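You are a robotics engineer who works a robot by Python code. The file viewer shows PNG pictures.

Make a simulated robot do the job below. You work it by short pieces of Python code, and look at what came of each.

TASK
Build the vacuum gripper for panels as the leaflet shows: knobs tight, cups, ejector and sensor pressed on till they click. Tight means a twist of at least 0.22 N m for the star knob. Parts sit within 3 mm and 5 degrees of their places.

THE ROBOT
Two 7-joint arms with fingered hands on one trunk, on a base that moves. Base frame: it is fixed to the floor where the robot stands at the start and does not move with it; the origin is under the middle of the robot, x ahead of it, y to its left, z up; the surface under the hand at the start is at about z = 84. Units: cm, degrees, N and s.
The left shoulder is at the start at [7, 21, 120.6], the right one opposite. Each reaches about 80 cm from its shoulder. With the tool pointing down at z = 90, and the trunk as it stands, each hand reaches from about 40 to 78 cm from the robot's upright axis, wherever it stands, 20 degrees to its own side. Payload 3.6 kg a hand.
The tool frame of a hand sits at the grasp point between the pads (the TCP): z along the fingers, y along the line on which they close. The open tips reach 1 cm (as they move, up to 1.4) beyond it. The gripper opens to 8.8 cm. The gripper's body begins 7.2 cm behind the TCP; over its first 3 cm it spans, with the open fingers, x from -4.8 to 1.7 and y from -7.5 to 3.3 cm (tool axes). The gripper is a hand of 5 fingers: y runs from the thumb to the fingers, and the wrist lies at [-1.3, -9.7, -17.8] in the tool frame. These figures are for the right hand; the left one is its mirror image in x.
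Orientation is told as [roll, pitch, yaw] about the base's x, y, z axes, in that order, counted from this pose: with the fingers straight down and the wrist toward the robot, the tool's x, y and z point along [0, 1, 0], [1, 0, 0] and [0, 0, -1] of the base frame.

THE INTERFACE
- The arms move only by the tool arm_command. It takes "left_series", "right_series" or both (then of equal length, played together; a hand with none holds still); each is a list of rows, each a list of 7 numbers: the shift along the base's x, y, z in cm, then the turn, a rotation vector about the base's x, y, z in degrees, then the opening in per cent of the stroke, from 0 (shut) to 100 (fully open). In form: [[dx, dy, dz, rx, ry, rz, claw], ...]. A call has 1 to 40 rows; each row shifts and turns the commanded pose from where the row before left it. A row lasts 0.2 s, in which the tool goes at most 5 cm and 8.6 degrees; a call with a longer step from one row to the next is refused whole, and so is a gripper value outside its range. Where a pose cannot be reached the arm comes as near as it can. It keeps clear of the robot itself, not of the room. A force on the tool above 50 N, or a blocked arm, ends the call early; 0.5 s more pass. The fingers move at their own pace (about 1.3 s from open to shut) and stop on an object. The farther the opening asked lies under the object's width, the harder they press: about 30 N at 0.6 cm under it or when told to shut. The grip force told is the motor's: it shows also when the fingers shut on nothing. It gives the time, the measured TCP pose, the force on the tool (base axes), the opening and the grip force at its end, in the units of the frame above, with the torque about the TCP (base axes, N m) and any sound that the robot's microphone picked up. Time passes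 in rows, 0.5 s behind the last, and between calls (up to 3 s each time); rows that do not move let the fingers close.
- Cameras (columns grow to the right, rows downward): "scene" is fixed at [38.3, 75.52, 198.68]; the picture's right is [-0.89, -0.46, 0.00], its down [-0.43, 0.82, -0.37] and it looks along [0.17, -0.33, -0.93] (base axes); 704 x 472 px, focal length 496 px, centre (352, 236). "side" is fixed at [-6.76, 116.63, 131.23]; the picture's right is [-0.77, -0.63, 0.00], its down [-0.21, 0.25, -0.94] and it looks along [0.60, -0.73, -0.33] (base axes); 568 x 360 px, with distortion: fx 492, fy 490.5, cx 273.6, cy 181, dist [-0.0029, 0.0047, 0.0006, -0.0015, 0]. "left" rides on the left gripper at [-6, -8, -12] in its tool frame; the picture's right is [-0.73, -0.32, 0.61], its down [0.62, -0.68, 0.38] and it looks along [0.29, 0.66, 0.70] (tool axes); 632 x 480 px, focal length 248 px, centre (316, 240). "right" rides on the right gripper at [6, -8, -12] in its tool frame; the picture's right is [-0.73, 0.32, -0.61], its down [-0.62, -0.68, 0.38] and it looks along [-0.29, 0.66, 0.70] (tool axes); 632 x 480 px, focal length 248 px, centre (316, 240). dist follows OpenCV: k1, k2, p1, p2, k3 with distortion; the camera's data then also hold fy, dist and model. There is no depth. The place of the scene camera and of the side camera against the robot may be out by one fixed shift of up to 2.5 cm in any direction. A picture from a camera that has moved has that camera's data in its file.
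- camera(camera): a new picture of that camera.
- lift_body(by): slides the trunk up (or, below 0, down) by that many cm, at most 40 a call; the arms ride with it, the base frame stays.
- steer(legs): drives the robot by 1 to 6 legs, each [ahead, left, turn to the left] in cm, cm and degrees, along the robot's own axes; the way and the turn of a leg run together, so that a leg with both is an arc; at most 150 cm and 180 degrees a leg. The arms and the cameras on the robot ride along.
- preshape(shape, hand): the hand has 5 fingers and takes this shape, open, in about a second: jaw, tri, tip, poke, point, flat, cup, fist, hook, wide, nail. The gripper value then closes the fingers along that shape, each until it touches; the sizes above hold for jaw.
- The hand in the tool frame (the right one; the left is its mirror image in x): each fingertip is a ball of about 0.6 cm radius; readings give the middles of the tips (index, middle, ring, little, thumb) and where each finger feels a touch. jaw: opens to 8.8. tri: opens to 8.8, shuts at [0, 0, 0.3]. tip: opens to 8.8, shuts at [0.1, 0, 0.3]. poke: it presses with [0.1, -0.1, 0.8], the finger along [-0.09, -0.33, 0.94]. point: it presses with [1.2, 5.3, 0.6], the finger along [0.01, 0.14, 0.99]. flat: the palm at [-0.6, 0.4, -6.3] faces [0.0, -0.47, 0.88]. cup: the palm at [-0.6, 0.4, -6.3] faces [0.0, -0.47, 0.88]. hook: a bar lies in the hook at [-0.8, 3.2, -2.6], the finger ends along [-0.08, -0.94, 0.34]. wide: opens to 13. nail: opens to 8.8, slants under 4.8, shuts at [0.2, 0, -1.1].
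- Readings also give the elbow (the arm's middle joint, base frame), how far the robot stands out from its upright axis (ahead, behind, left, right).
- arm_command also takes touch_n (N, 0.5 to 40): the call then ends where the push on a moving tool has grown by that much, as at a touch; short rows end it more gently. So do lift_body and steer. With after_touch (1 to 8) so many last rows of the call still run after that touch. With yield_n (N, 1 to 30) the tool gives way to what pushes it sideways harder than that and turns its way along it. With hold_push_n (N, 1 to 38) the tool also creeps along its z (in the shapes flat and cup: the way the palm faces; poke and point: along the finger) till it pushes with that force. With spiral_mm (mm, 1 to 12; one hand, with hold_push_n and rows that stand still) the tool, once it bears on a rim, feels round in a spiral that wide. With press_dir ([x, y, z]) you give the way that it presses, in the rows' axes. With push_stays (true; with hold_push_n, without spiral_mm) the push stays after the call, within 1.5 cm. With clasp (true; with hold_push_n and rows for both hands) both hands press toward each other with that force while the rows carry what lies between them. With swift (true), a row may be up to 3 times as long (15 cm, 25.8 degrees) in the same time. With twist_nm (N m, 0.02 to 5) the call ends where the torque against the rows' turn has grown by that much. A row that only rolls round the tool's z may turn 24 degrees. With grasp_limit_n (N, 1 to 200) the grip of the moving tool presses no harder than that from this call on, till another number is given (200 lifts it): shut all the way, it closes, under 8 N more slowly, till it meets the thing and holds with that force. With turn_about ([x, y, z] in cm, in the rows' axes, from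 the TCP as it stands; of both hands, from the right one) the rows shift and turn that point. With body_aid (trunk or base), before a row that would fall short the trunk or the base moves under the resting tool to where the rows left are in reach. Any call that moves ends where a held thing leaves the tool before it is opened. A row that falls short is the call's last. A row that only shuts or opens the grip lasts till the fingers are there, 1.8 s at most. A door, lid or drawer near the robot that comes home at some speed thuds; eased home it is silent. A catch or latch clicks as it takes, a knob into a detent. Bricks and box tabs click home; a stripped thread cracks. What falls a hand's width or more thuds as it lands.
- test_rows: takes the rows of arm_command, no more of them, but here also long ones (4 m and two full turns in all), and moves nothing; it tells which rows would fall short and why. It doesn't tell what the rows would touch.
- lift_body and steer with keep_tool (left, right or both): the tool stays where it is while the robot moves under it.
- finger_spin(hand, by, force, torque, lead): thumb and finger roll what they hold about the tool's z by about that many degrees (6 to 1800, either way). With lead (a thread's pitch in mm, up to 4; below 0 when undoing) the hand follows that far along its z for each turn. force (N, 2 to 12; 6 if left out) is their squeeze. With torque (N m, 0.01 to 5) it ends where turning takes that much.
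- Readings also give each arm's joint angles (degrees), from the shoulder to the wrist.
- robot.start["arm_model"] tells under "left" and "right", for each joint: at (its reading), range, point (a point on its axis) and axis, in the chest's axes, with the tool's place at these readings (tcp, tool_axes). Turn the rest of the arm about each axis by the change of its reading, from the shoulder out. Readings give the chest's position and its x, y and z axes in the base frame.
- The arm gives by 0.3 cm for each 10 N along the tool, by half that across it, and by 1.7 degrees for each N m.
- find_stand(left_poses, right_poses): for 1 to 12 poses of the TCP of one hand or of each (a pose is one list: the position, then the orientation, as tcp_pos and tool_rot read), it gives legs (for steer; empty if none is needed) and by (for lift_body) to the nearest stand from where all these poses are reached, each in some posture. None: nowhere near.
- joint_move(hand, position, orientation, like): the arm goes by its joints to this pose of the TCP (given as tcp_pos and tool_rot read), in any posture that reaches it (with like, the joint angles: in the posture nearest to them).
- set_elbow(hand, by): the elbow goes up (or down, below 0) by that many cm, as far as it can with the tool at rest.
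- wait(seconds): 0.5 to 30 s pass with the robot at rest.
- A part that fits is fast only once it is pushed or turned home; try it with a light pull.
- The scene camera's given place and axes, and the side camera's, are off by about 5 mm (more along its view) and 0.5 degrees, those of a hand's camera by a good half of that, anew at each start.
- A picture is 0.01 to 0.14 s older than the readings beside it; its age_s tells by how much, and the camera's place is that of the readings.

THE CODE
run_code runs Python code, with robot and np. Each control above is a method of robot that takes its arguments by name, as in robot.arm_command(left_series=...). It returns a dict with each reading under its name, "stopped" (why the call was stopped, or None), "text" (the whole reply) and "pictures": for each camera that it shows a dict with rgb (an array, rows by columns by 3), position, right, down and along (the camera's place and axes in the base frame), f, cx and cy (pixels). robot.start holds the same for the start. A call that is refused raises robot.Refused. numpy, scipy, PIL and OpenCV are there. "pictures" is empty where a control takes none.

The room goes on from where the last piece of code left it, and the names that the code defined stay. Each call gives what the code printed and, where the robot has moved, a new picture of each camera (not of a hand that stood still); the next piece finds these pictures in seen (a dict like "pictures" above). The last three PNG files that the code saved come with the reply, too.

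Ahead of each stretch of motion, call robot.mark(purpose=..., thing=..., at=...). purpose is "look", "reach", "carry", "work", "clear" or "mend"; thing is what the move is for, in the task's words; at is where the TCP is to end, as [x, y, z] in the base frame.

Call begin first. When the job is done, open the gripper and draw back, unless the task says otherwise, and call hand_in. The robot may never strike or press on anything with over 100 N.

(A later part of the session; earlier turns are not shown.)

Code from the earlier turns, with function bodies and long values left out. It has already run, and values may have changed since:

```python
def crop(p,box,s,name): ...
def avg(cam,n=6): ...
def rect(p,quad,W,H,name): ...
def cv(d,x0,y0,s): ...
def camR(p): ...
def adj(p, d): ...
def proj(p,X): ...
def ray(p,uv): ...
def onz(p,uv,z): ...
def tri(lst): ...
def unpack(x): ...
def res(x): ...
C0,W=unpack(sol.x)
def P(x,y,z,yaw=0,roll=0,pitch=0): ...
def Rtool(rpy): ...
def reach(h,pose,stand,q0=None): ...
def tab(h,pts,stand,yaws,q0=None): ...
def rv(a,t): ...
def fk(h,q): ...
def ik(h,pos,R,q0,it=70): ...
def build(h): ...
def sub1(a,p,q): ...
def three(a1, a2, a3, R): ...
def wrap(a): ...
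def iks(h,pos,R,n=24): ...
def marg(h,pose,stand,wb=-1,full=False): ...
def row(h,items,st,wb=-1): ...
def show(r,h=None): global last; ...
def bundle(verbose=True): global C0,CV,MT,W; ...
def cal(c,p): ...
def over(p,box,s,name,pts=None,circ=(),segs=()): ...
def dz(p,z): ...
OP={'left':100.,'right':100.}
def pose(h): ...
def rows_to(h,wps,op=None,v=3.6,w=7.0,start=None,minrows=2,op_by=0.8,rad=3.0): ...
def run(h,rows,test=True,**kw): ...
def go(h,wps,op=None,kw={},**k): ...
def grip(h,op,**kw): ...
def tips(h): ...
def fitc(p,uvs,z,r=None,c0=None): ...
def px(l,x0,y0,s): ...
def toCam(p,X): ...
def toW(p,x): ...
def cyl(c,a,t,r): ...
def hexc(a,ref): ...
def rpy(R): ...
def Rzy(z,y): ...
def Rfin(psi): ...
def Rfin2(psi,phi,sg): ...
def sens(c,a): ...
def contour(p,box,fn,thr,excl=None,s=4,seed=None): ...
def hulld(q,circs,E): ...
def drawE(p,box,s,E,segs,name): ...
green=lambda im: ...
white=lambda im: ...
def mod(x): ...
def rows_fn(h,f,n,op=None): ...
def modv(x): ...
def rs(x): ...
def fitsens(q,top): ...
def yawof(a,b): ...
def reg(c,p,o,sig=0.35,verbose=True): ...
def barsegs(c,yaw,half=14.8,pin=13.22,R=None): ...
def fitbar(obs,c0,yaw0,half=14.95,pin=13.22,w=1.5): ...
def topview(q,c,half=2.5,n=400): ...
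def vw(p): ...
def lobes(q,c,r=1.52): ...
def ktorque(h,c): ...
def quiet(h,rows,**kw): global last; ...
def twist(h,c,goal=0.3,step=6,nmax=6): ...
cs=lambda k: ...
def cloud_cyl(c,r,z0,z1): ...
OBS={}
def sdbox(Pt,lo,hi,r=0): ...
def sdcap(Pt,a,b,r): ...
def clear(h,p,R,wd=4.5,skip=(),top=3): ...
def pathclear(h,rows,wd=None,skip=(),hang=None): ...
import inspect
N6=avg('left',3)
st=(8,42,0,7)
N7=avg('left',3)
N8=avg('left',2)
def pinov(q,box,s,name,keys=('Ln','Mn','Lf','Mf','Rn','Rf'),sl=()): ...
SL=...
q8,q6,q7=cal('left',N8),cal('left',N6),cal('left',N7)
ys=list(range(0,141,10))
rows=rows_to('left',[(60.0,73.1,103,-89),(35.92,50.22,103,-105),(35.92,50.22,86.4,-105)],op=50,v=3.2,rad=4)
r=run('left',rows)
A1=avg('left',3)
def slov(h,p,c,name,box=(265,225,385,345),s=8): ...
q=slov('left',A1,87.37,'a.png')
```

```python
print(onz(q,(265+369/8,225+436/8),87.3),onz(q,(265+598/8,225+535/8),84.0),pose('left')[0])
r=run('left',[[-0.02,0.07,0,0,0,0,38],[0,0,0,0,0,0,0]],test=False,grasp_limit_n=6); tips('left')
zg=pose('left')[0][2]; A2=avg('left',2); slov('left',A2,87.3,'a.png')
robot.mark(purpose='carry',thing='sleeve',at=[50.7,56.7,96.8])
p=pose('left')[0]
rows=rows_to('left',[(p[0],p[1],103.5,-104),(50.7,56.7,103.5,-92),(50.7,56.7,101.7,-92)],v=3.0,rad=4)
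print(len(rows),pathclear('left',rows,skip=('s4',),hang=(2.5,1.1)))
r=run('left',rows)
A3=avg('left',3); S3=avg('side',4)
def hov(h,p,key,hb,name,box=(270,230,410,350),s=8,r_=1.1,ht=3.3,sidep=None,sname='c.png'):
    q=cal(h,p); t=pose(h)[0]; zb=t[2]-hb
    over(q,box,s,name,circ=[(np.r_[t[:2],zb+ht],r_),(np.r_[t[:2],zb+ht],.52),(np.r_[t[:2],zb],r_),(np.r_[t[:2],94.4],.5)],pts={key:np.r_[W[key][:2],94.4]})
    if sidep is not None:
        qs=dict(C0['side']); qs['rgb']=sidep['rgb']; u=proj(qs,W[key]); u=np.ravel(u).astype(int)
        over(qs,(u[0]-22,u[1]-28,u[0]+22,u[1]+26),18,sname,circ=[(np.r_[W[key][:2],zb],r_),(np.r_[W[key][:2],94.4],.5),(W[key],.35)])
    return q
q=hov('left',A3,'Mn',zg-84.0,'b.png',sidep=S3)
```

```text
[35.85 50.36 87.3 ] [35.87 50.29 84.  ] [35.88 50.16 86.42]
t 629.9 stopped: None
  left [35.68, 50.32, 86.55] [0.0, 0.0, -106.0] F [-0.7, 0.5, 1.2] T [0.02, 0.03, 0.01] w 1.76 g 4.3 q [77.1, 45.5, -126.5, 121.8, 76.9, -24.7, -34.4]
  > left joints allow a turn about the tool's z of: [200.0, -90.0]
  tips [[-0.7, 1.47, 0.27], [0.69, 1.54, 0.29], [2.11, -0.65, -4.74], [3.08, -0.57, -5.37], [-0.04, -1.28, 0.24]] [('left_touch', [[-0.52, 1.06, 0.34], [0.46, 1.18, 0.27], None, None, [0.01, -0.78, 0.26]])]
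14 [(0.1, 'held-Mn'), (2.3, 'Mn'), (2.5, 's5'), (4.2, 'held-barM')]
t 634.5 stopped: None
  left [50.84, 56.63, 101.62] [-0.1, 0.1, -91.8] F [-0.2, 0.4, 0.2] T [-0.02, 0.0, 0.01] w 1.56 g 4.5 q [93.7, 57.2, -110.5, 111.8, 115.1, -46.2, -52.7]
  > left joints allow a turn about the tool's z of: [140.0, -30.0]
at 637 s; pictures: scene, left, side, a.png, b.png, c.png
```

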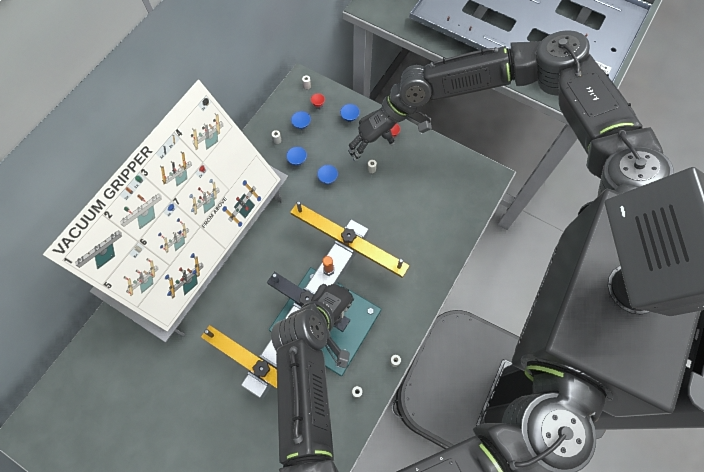

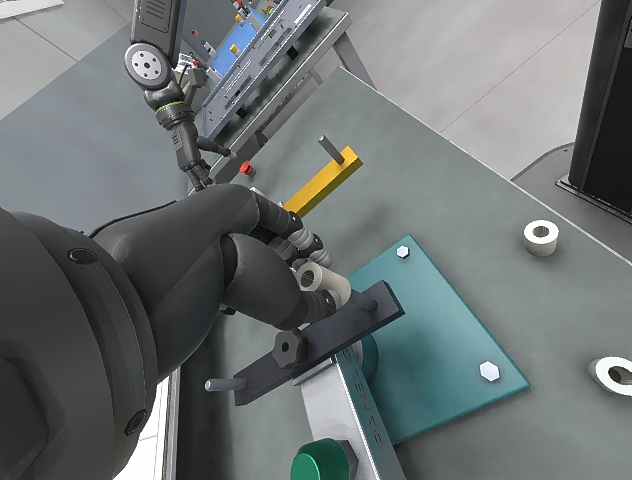

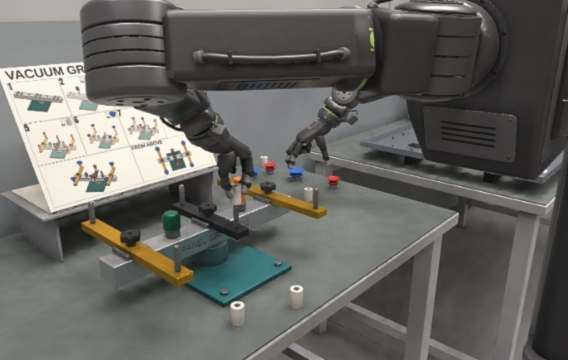

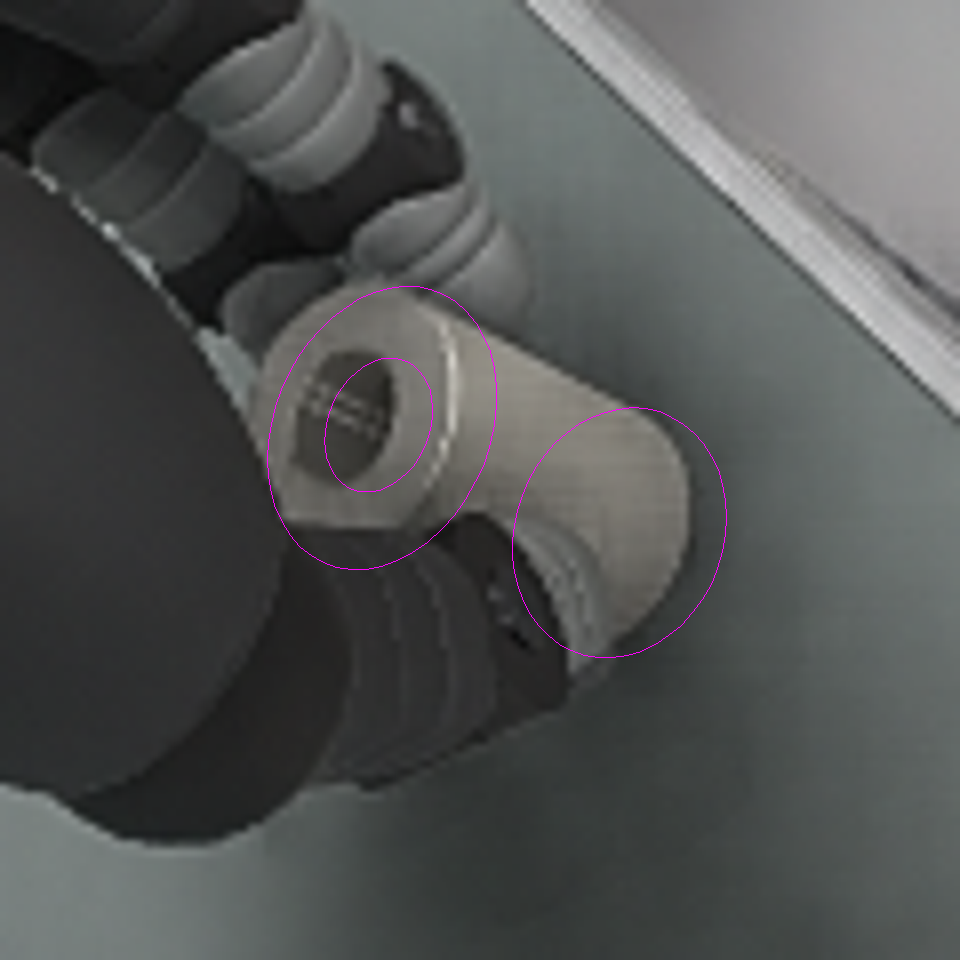

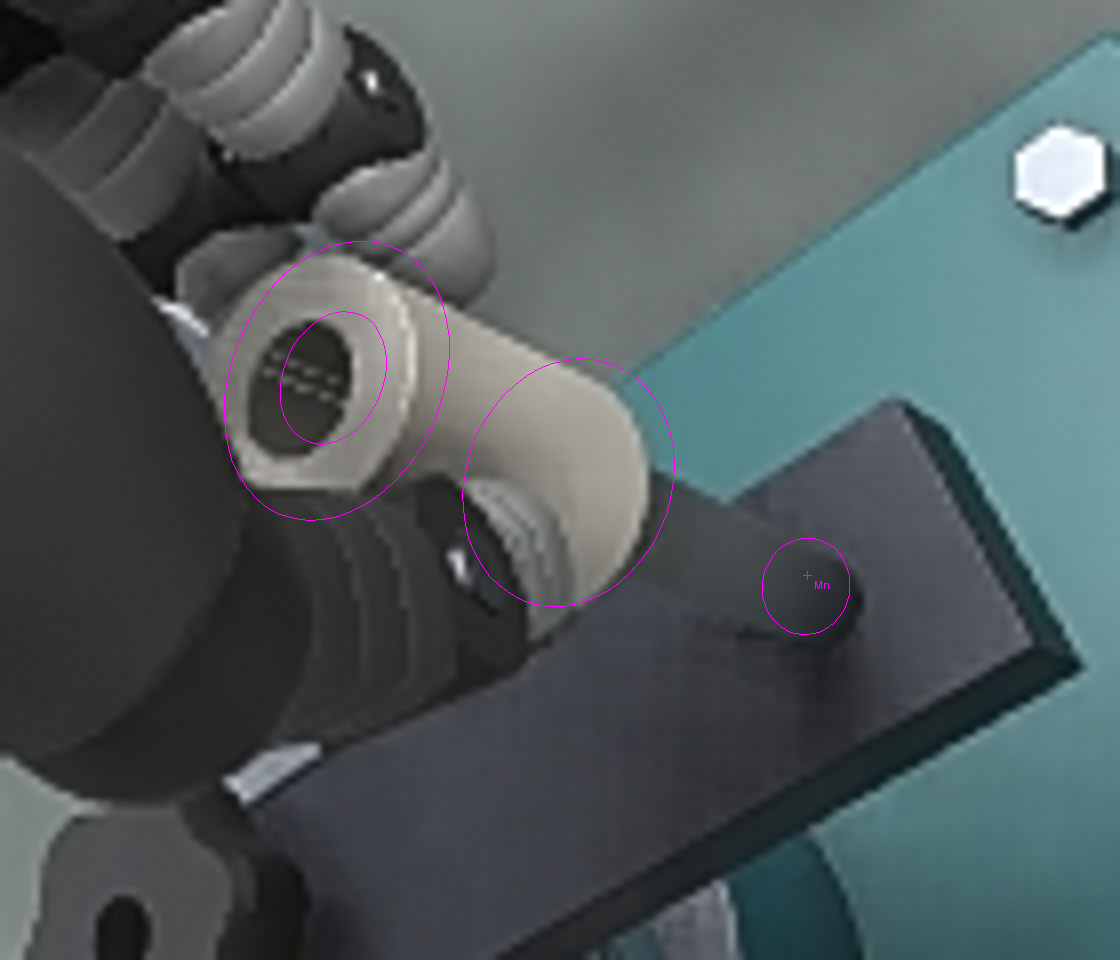

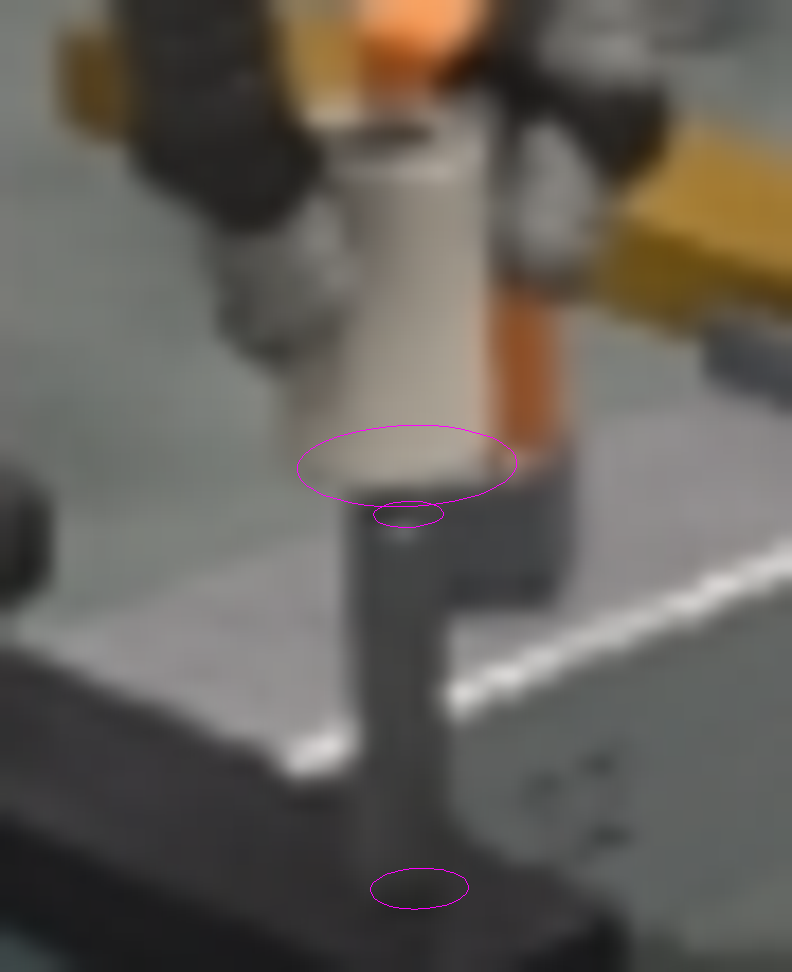

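```python
def U(u,v,x0=270,y0=230,s=8): return (x0+u/s,y0+v/s)
t=pose('left')[0]
for hb in (2.3,2.4,2.5):
    print(hb,onz(q,U(300,388),t[2]-hb+3.3)-t,onz(q,U(545,478),t[2]-hb)-t)
print(onz(q,U(815,597),94.4)-t, onz(q,U(815,597),94.4))
crop(A3,(270,230,410,350),8,'a.png')
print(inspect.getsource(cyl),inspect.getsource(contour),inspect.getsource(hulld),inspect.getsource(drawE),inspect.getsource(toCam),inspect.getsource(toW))
```

```text
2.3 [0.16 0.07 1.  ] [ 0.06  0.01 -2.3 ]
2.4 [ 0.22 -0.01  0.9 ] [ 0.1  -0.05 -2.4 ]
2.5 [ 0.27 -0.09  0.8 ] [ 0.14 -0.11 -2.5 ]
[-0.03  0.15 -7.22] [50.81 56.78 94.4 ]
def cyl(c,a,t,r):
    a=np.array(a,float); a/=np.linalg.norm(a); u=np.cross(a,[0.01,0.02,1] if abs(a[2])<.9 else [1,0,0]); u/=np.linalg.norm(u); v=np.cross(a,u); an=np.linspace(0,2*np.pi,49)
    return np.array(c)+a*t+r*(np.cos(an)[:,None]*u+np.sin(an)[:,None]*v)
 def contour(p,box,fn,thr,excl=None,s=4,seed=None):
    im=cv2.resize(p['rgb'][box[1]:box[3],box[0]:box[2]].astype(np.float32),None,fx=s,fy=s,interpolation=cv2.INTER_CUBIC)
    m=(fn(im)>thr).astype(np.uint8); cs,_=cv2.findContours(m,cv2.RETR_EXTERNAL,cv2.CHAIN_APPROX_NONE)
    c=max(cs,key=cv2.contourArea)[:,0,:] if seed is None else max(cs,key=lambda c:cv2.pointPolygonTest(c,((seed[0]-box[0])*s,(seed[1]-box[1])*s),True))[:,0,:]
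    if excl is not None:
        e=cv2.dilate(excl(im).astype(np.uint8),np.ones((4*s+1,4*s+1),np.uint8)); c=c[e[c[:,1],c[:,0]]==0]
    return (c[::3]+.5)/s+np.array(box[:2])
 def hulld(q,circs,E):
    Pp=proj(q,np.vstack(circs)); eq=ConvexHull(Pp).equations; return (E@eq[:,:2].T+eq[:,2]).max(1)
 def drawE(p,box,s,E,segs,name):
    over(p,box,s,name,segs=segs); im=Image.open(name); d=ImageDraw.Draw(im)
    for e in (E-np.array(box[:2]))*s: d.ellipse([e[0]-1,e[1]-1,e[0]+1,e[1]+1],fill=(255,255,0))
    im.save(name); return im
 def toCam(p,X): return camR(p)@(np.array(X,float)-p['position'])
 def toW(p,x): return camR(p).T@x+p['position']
at 637 s; pictures: a.png
```

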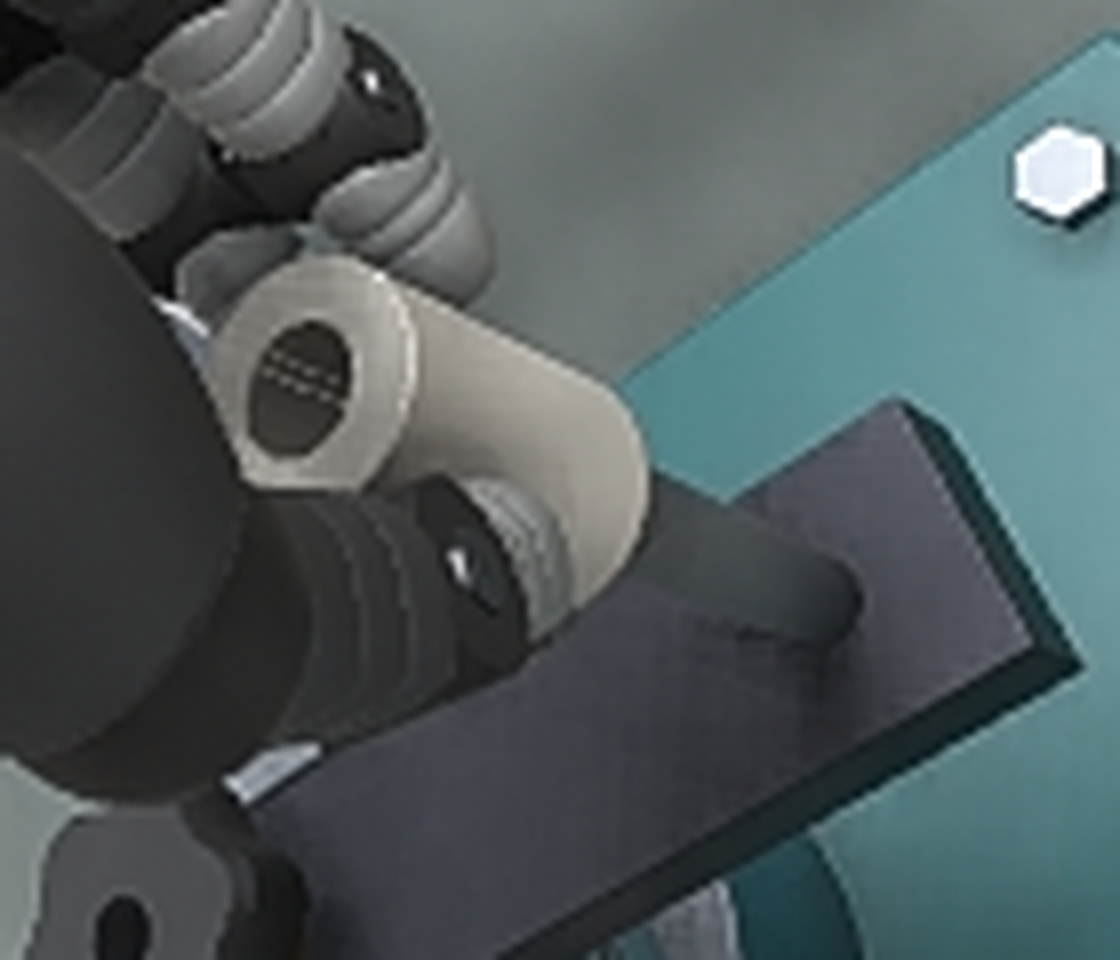

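```python
def descend(h,dx,dy,z1,slow=0.9,touch=3,step=0.4,**kw):
    z=pose(h)[0][2]; o=OP[h]
    rows=[[dx*.6,dy*.6,-0.1,0,0,0,o],[dx*.4,dy*.4,-0.2,0,0,0,o]]; z-=0.3
    n=int(round(slow/0.2)); rows+=[[0,0,-0.2,0,0,0,o]]*n; z-=0.2*n
    rem=z-z1-0.6
    if rem>0:
        m=max(1,int(np.ceil(rem/step))); rows+=[[0,0,-rem/m,0,0,0,o]]*m; z-=rem
    rem=z-z1
    if rem>0: rows+=[[0,0,-rem/3,0,0,0,o]]*3
    return run(h,rows,touch_n=touch,**kw)
r=descend('left',-0.15,0.10,96.7)
A4=avg('left',2); S4=avg('side',3); q=hov('left',A4,'Mn',2.4,'b.png',sidep=S4)
```

```text
t 643.0 stopped: None
  left [50.69, 56.72, 96.86] [-0.1, 0.0, -91.8] F [-3.1, 2.2, 1.3] T [-0.02, 0.0, 0.0] w 1.74 g 6.3 q [87.2, 55.2, -112.0, 108.3, 113.0, -41.2, -56.5]
  > left joints allow a turn about the tool's z of: [140.0, -20.0]
at 645 s; pictures: scene, left, side, b.png, c.png
```

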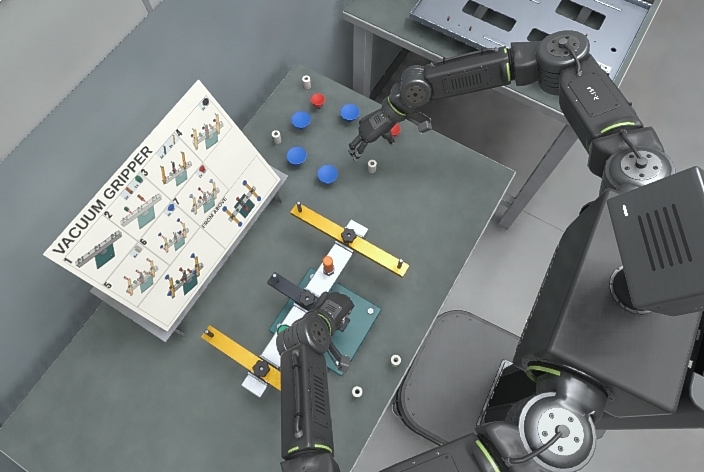

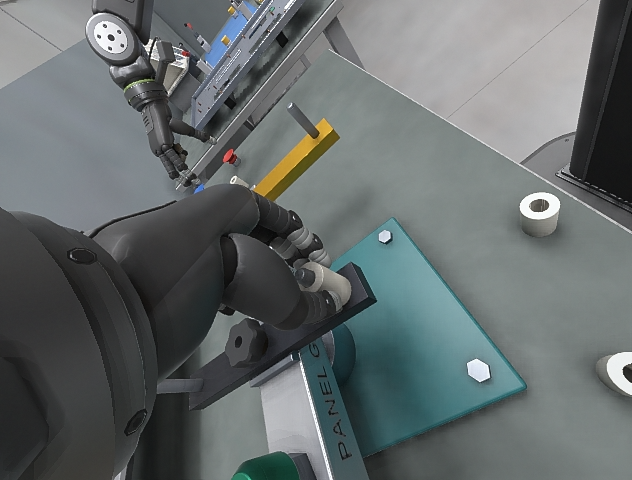

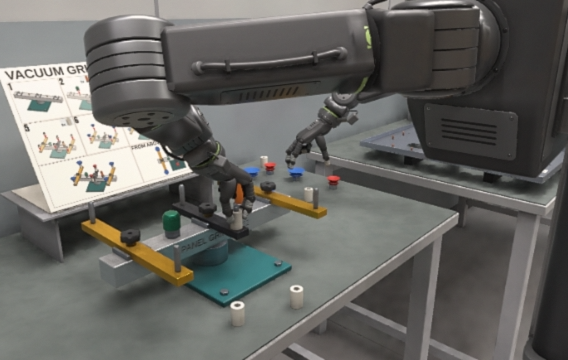

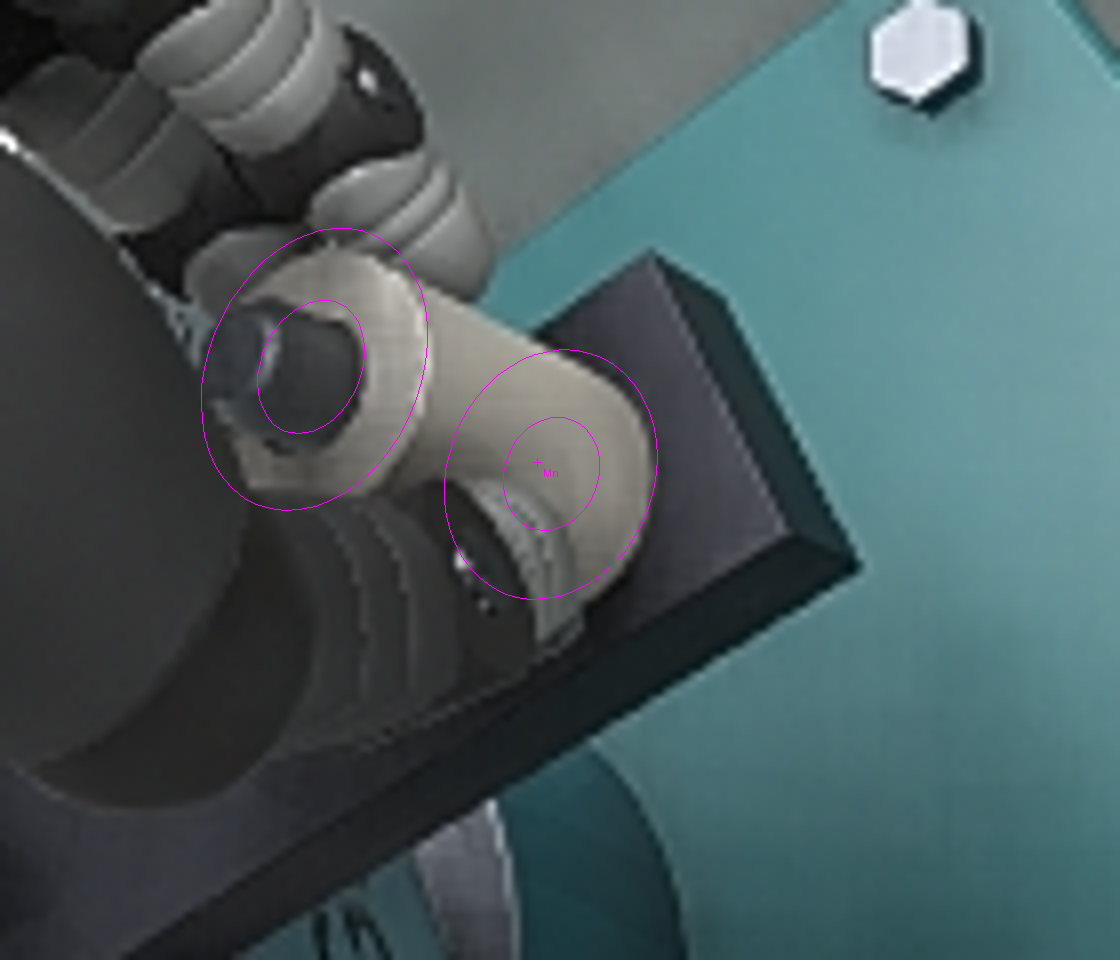

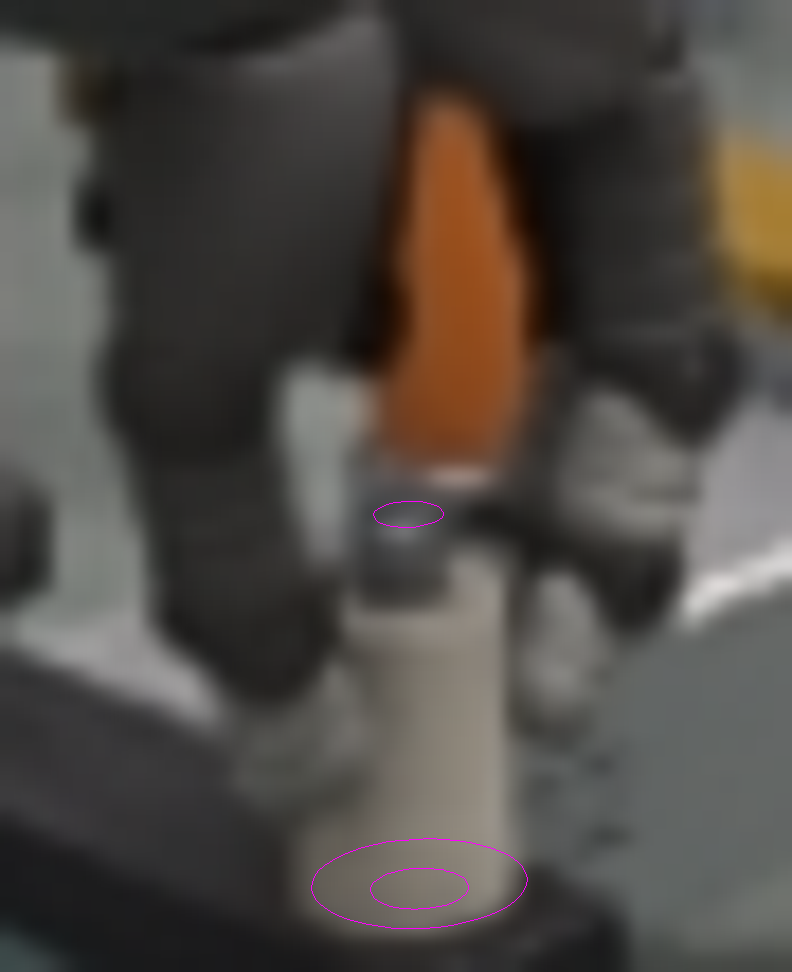

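```python
def placed(s,key,r_=1.1,z0=94.4,z1=97.75):
    OBS.pop(s,None); OBS[key]=np.vstack([OBS[key],cloud_cyl(W[key],r_,z0,z1)])
W['Mn']=np.array([50.72,56.75,98.54]); placed('s4','Mn')
robot.mark(purpose='clear',thing='sleeve',at=[50.7,56.7,101])
r=grip('left',42)
p=pose('left')[0]
robot.mark(purpose='reach',thing='sleeve',at=[36.46,57.45,86.4])
rows=rows_to('left',[(p[0],p[1],102,-92),(36.46,57.47,101,-105),(36.46,57.47,86.4,-105)],op=48,v=3.0,rad=3.5)
print(len(rows),pathclear('left',rows,skip=('s5',)))
r=run('left',rows)
A1=avg('left',3); q=slov('left',A1,87.3,'a.png'); tips('left')
```

```text
t 647.1 stopped: None
  left [50.74, 56.81, 96.67] [-0.1, 0.1, -91.8] F [0.2, 0.0, -0.3] T [0.03, 0.04, -0.01] w 3.71 g 0.0 q [87.2, 55.2, -112.1, 108.4, 112.8, -41.1, -56.4]
  > left joints allow a turn about the tool's z of: [140.0, -20.0]
14 [(0.6, 'Mn'), (1.9, 'barM'), (4.2, 'ej'), (4.9, 's6')]
t 650.9 stopped: None
  left [36.29, 57.38, 86.45] [0.2, 0.0, -105.3] F [-0.2, 0.0, 0.4] T [0.02, 0.0, 0.02] w 4.12 g 0.1 q [75.1, 60.3, -123.0, 121.6, 93.0, -29.8, -60.0]
  > left joints allow a turn about the tool's z of: [180.0, -100.0]
  tips [[-0.71, 2.64, 0.34], [0.65, 2.73, 0.37], [2.07, -0.64, -4.71], [3.03, -0.6, -5.12], [-0.06, -2.82, 0.27]] []
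at 652 s; pictures: scene, left, side, a.png
```

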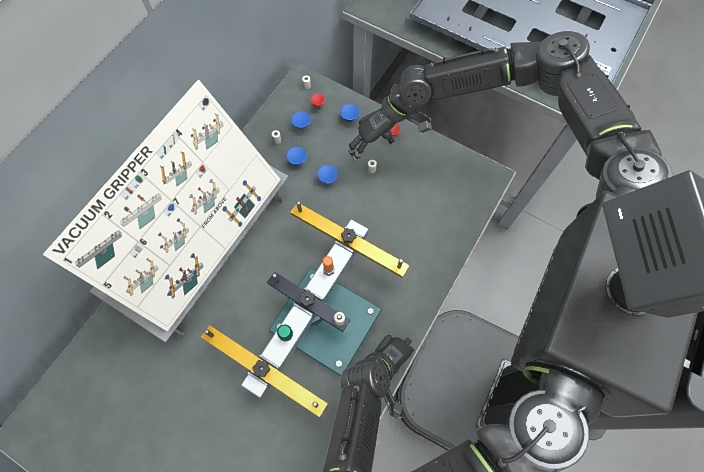

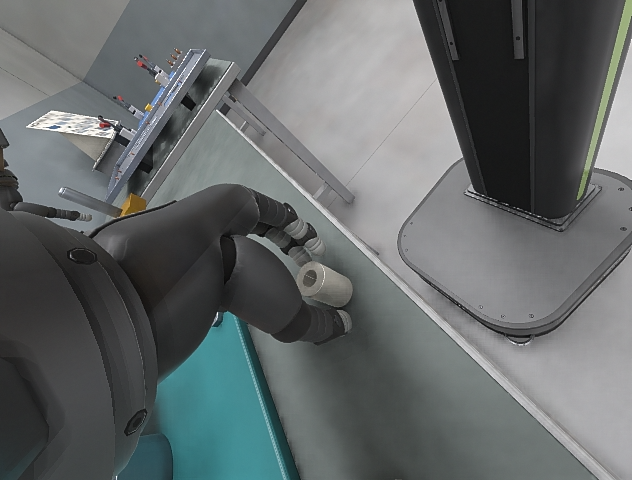

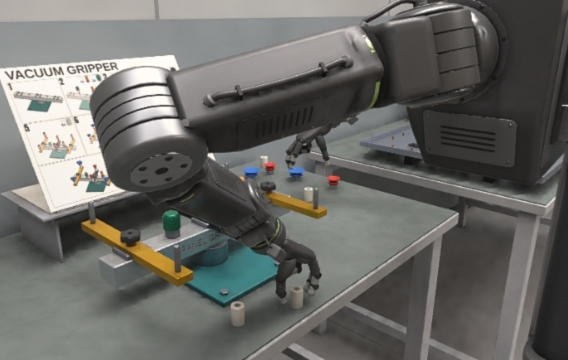

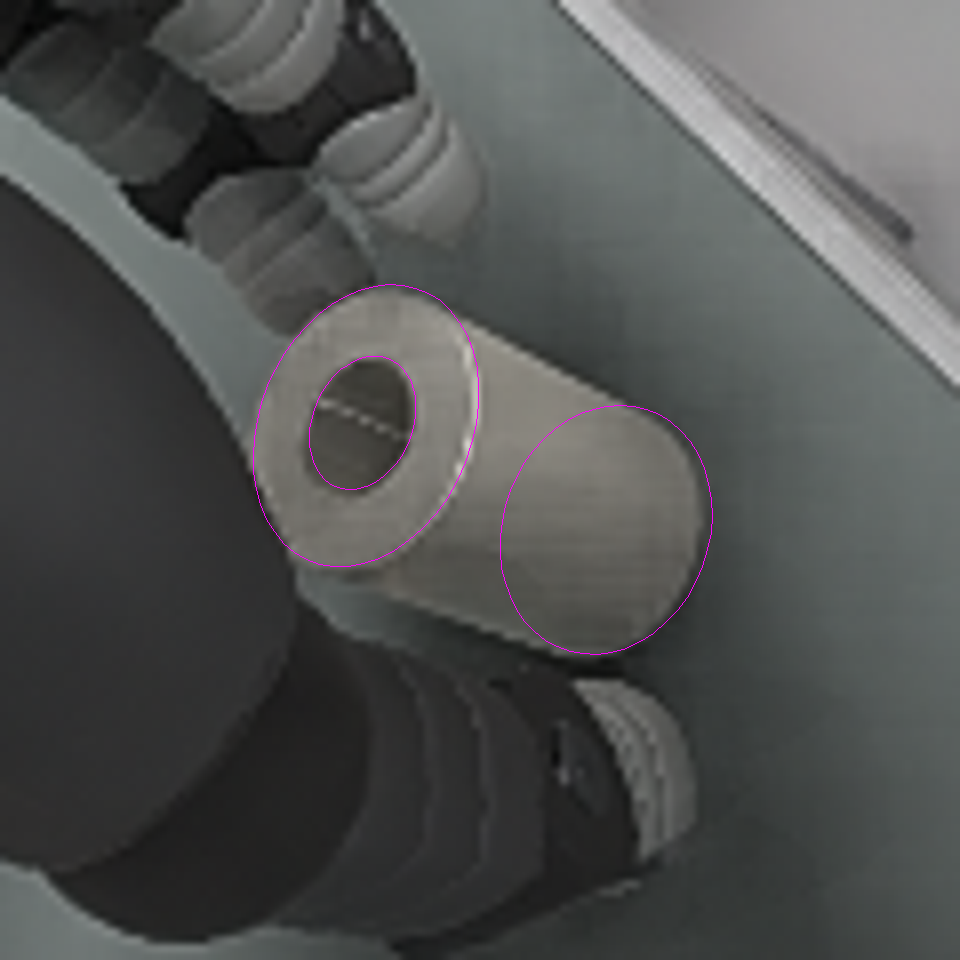

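```python
r=grip('left',0,grasp_limit_n=6); tips('left')
robot.mark(purpose='carry',thing='sleeve',at=[73.05,72.2,96.8])
W['Lf']=np.array([73.1,72.2,98.54])
p=pose('left')[0]
rows=rows_to('left',[(p[0],p[1],103.5,-100),(73.05,72.25,103.5,-35),(73.05,72.25,101.7,-35)],v=3.4,rad=4)
print(len(rows),pathclear('left',rows,skip=('s5',),hang=(2.5,1.1)))
r=run('left',rows)
A3=avg('left',3); S3=avg('side',4)
q=hov('left',A3,'Lf',2.4,'b.png',sidep=S3)
```

```text
t 655.6 stopped: None
  left [36.3, 57.39, 86.44] [0.3, 0.0, -105.1] F [0.5, -0.5, 0.8] T [0.05, 0.0, -0.02] w 1.49 g 6.0 q [75.1, 60.4, -123.0, 121.6, 92.9, -29.8, -60.0]
  > left joints allow a turn about the tool's z of: [180.0, -100.0]
  tips [[-0.69, 1.29, 0.32], [0.79, 1.35, 0.29], [2.06, -0.61, -4.84], [2.96, -0.7, -5.37], [-0.08, -1.42, 0.27]] [('left_touch', [[-0.4, 1.1, 0.42], [0.51, 1.09, 0.3], None, None, [-0.06, -0.9, 0.31]])]
20 [(0.1, 'held-Lf'), (2.3, 'Lf'), (2.9, 'held-se'), (4.2, 'held-barL')]
t 660.7 stopped: None
  left [73.25, 72.38, 101.79] [-0.3, -0.1, -35.0] F [1.3, -0.6, 0.1] T [-0.02, 0.01, 0.01] w 1.48 g 6.1 q [90.9, 46.9, -108.2, 63.3, 117.4, -40.7, -30.5]
  > left joints allow a turn about the tool's z of: [30.0, -20.0]
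at 663 s; pictures: scene, left, side, b.png, c.png
```

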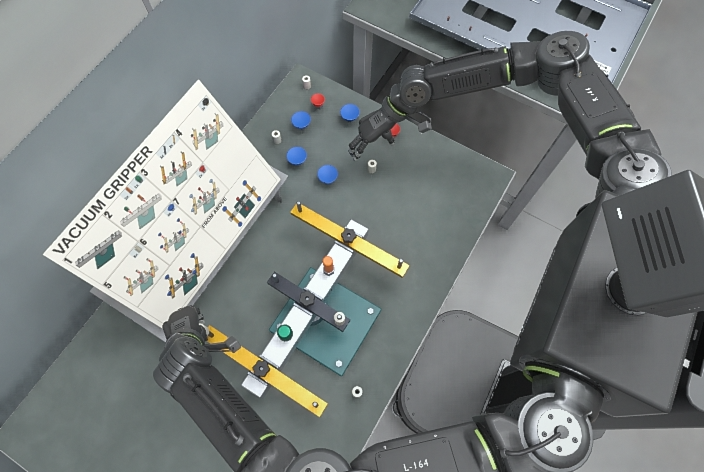

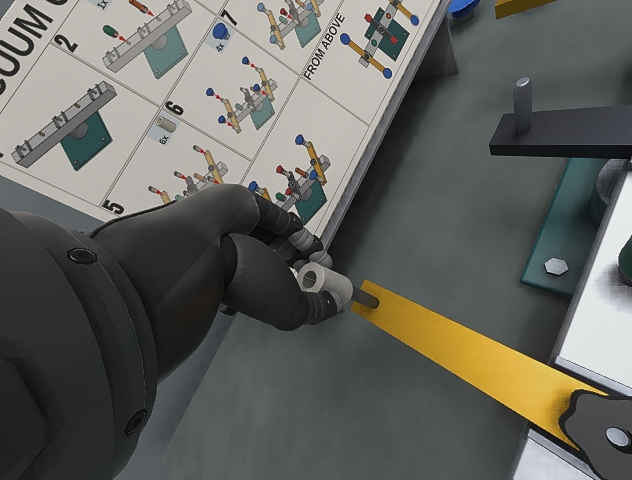

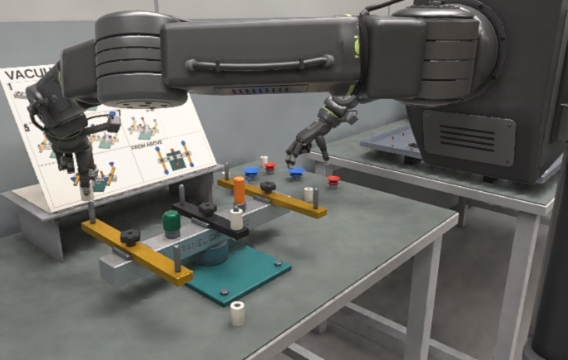

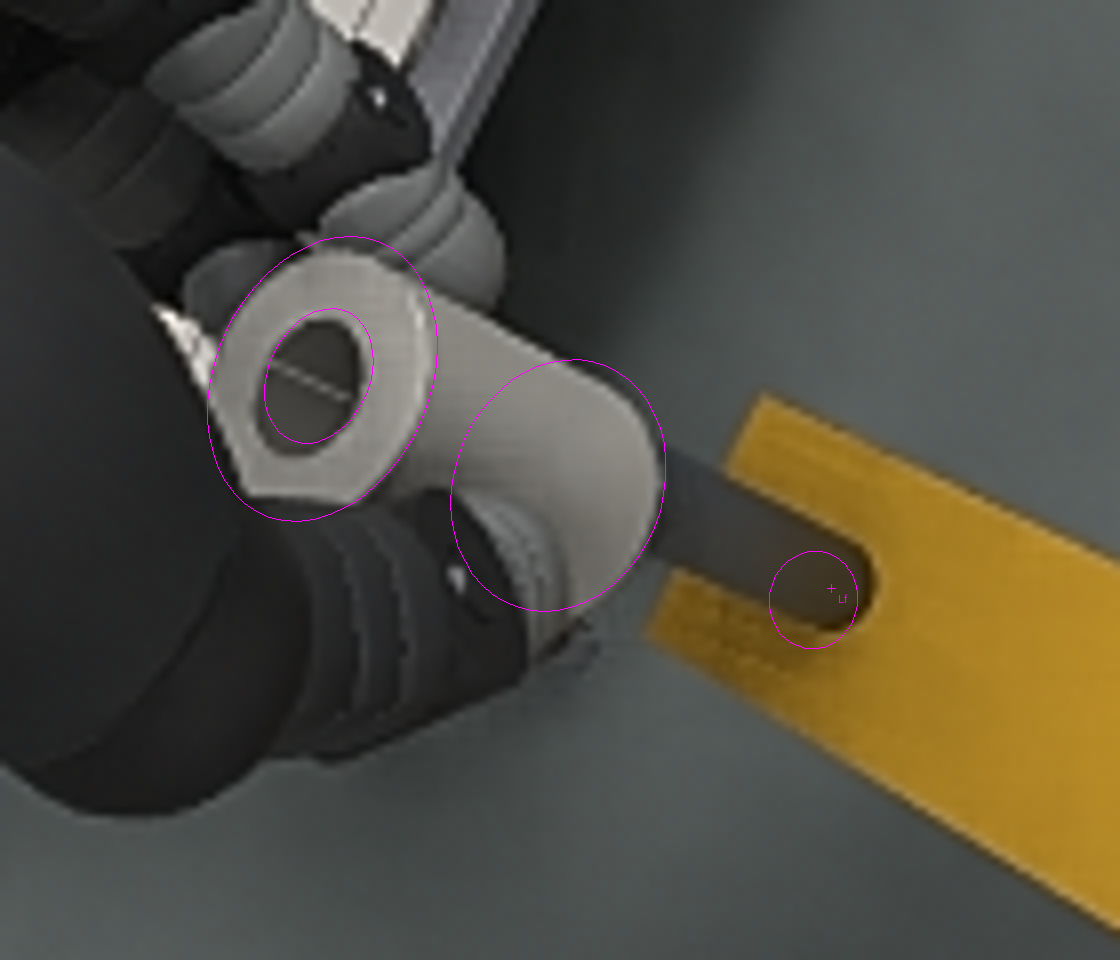

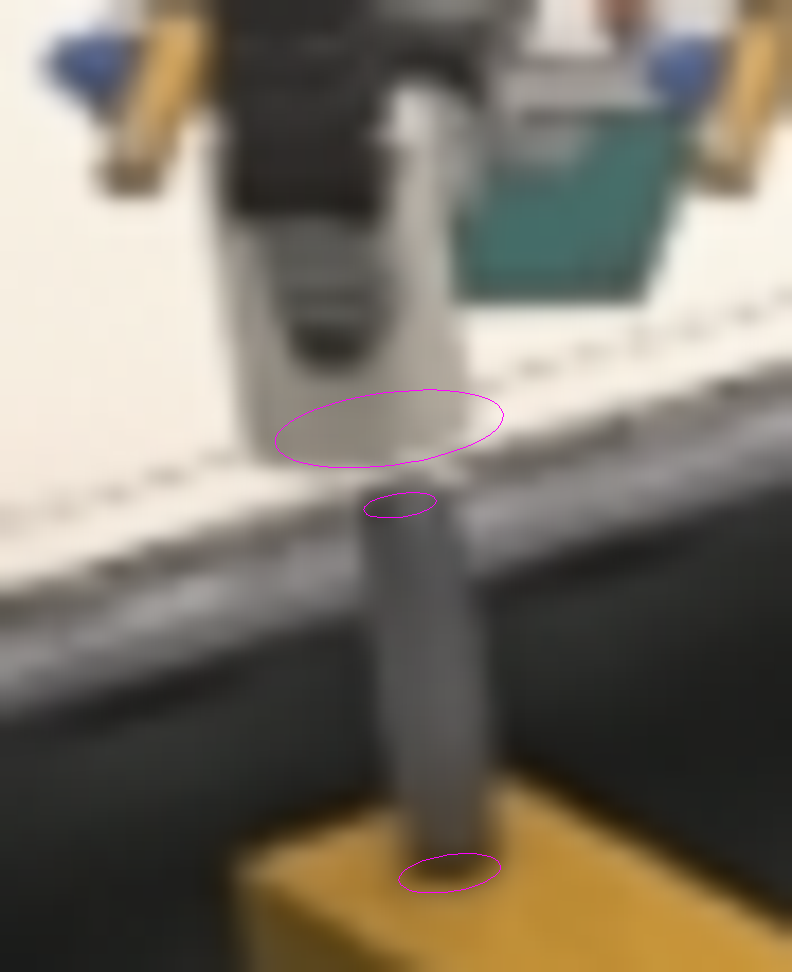

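```python
def offs(h,q,top,bot,pin,hb=2.4,ht=3.3,zp=94.4):
    t=pose(h)[0]; a=onz(q,U(*top),t[2]-hb+ht); b=onz(q,U(*bot),t[2]-hb); c=onz(q,U(*pin),zp)
    print('top',a-t,'bot',b-t,'pin',c,'corr(top,bot)',(c-a)[:2],(c-b)[:2]); return (c-(0.3*a+0.7*b))[:2],c
d,c=offs('left',q,(309,387),(552,490),(833,584)); print(d)
assert np.linalg.norm(d)<0.5
r=descend('left',d[0],d[1],96.7,slow=1.1)
A4=avg('left',2); S4=avg('side',3); q=hov('left',A4,'Lf',2.4,'b.png',sidep=S4)
```

```text
top [0.04 0.11 0.9 ] bot [-0.    0.07 -2.4 ] pin [73.11 72.15 94.4 ] corr(top,bot) [-0.18 -0.34] [-0.14 -0.3 ]
[-0.15 -0.31]
t 669.5 stopped: None
  left [73.06, 71.98, 96.67] [-0.3, -0.1, -35.0] F [-0.6, 0.9, 1.8] T [0.02, 0.01, 0.0] w 1.61 g 5.9 q [83.8, 45.1, -105.8, 60.2, 117.5, -36.7, -33.7]
  > left joints allow a turn about the tool's z of: [30.0, -10.0]
at 671 s; pictures: scene, left, side, b.png, c.png
```

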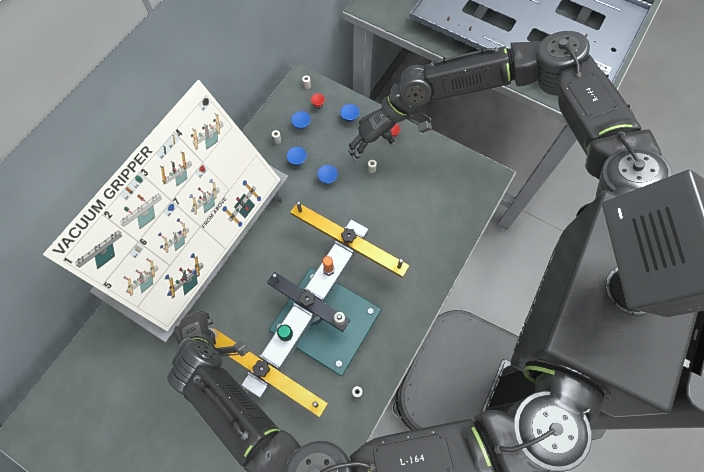

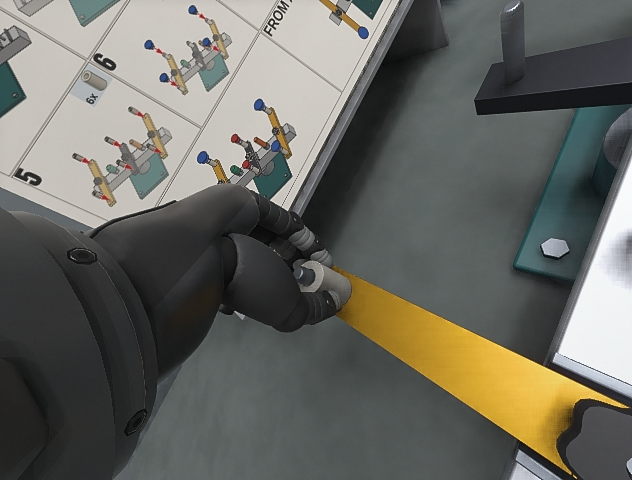

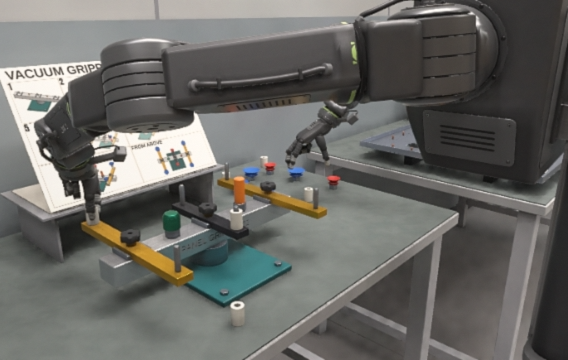

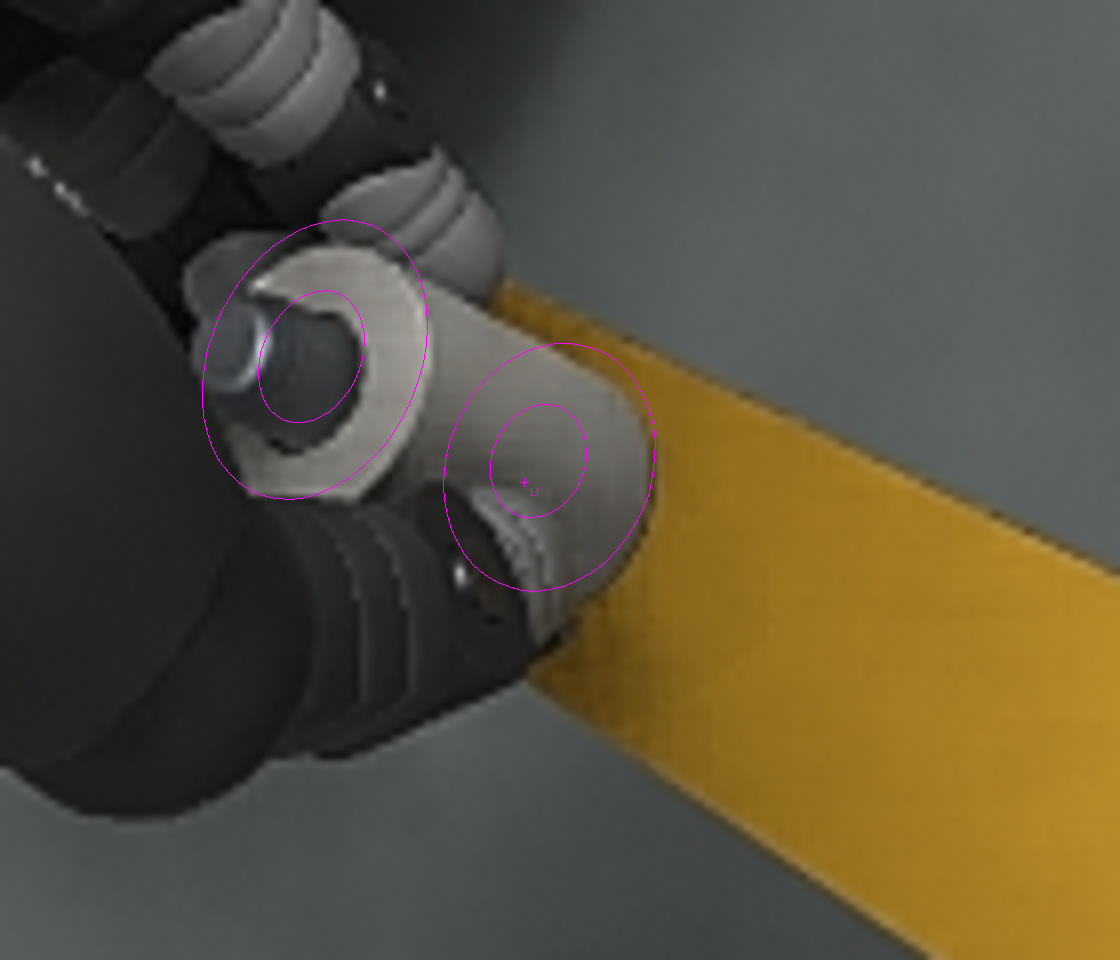

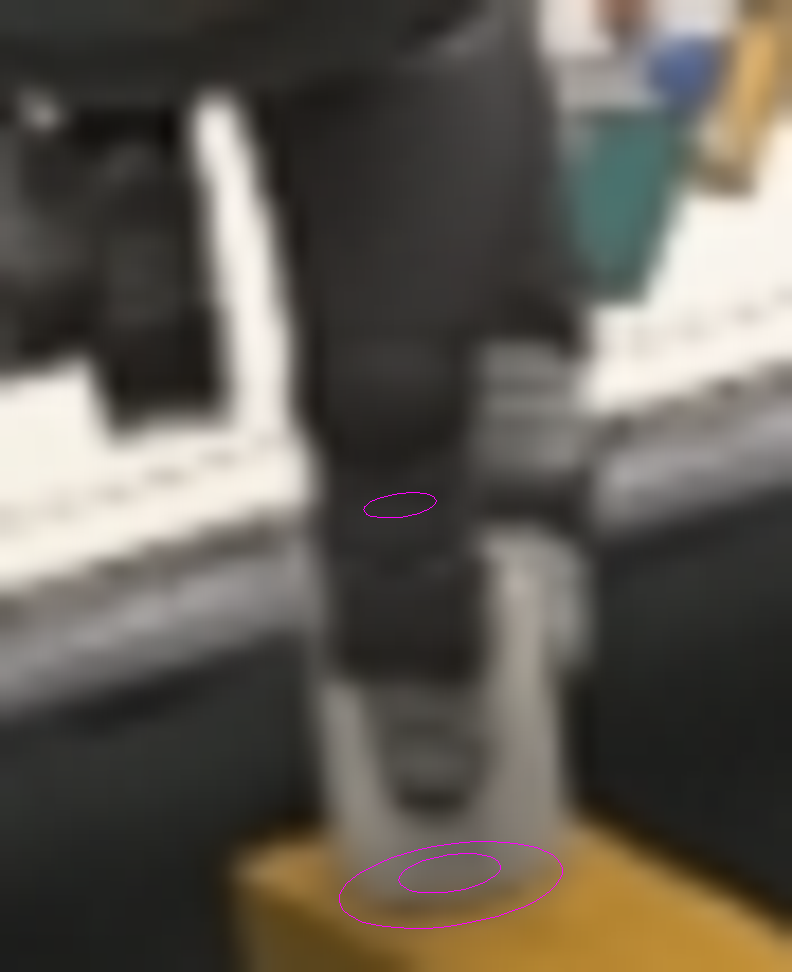

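```python
W['Lf']=np.array([73.08,72.13,98.54]); placed('s5','Lf')
robot.mark(purpose='clear',thing='sleeve',at=[73.06,72.0,101])
r=grip('left',42)
p=pose('left')[0]
robot.mark(purpose='reach',thing='sleeve',at=[40.9,67.38,86.4])
rows=rows_to('left',[(p[0],p[1],102.5,-35),(40.9,67.38,102.5,-45),(40.9,67.38,86.4,-45)],op=48,v=3.2,rad=3.5)
print(len(rows),pathclear('left',rows,skip=('s6',)))
pc=pathclear('left',rows,skip=('s6','Lf')); assert pc[0][0]>1.0
r=run('left',rows)
A1=avg('left',3); q=slov('left',A1,87.3,'a.png'); tips('left')
```

```text
t 673.5 stopped: None
  left [73.07, 71.92, 96.58] [-0.3, -0.1, -35.0] F [0.3, 0.3, 0.5] T [0.01, 0.0, -0.02] w 3.79 g 0.1 q [83.7, 45.2, -105.9, 60.4, 117.3, -36.6, -33.5]
  > left joints allow a turn about the tool's z of: [30.0, -10.0]
20 [(0.4, 'Lf'), (1.6, 'barL'), (3.4, 'Ln'), (4.1, 'se')]
t 678.9 stopped: None
  left [40.72, 67.48, 86.5] [0.0, 0.1, -44.8] F [-0.1, -0.6, 0.7] T [0.05, 0.0, 0.0] w 4.19 g 0.1 q [68.7, 80.5, -120.6, 125.2, 22.9, -18.7, 38.4]
  > left joints allow a turn about the tool's z of: [0.0, -60.0]
  tips [[-0.79, 2.72, 0.24], [0.67, 2.78, 0.28], [2.2, -0.62, -4.74], [3.11, -0.69, -5.19], [0.02, -2.84, 0.28]] []
at 680 s; pictures: scene, left, side, a.png
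```

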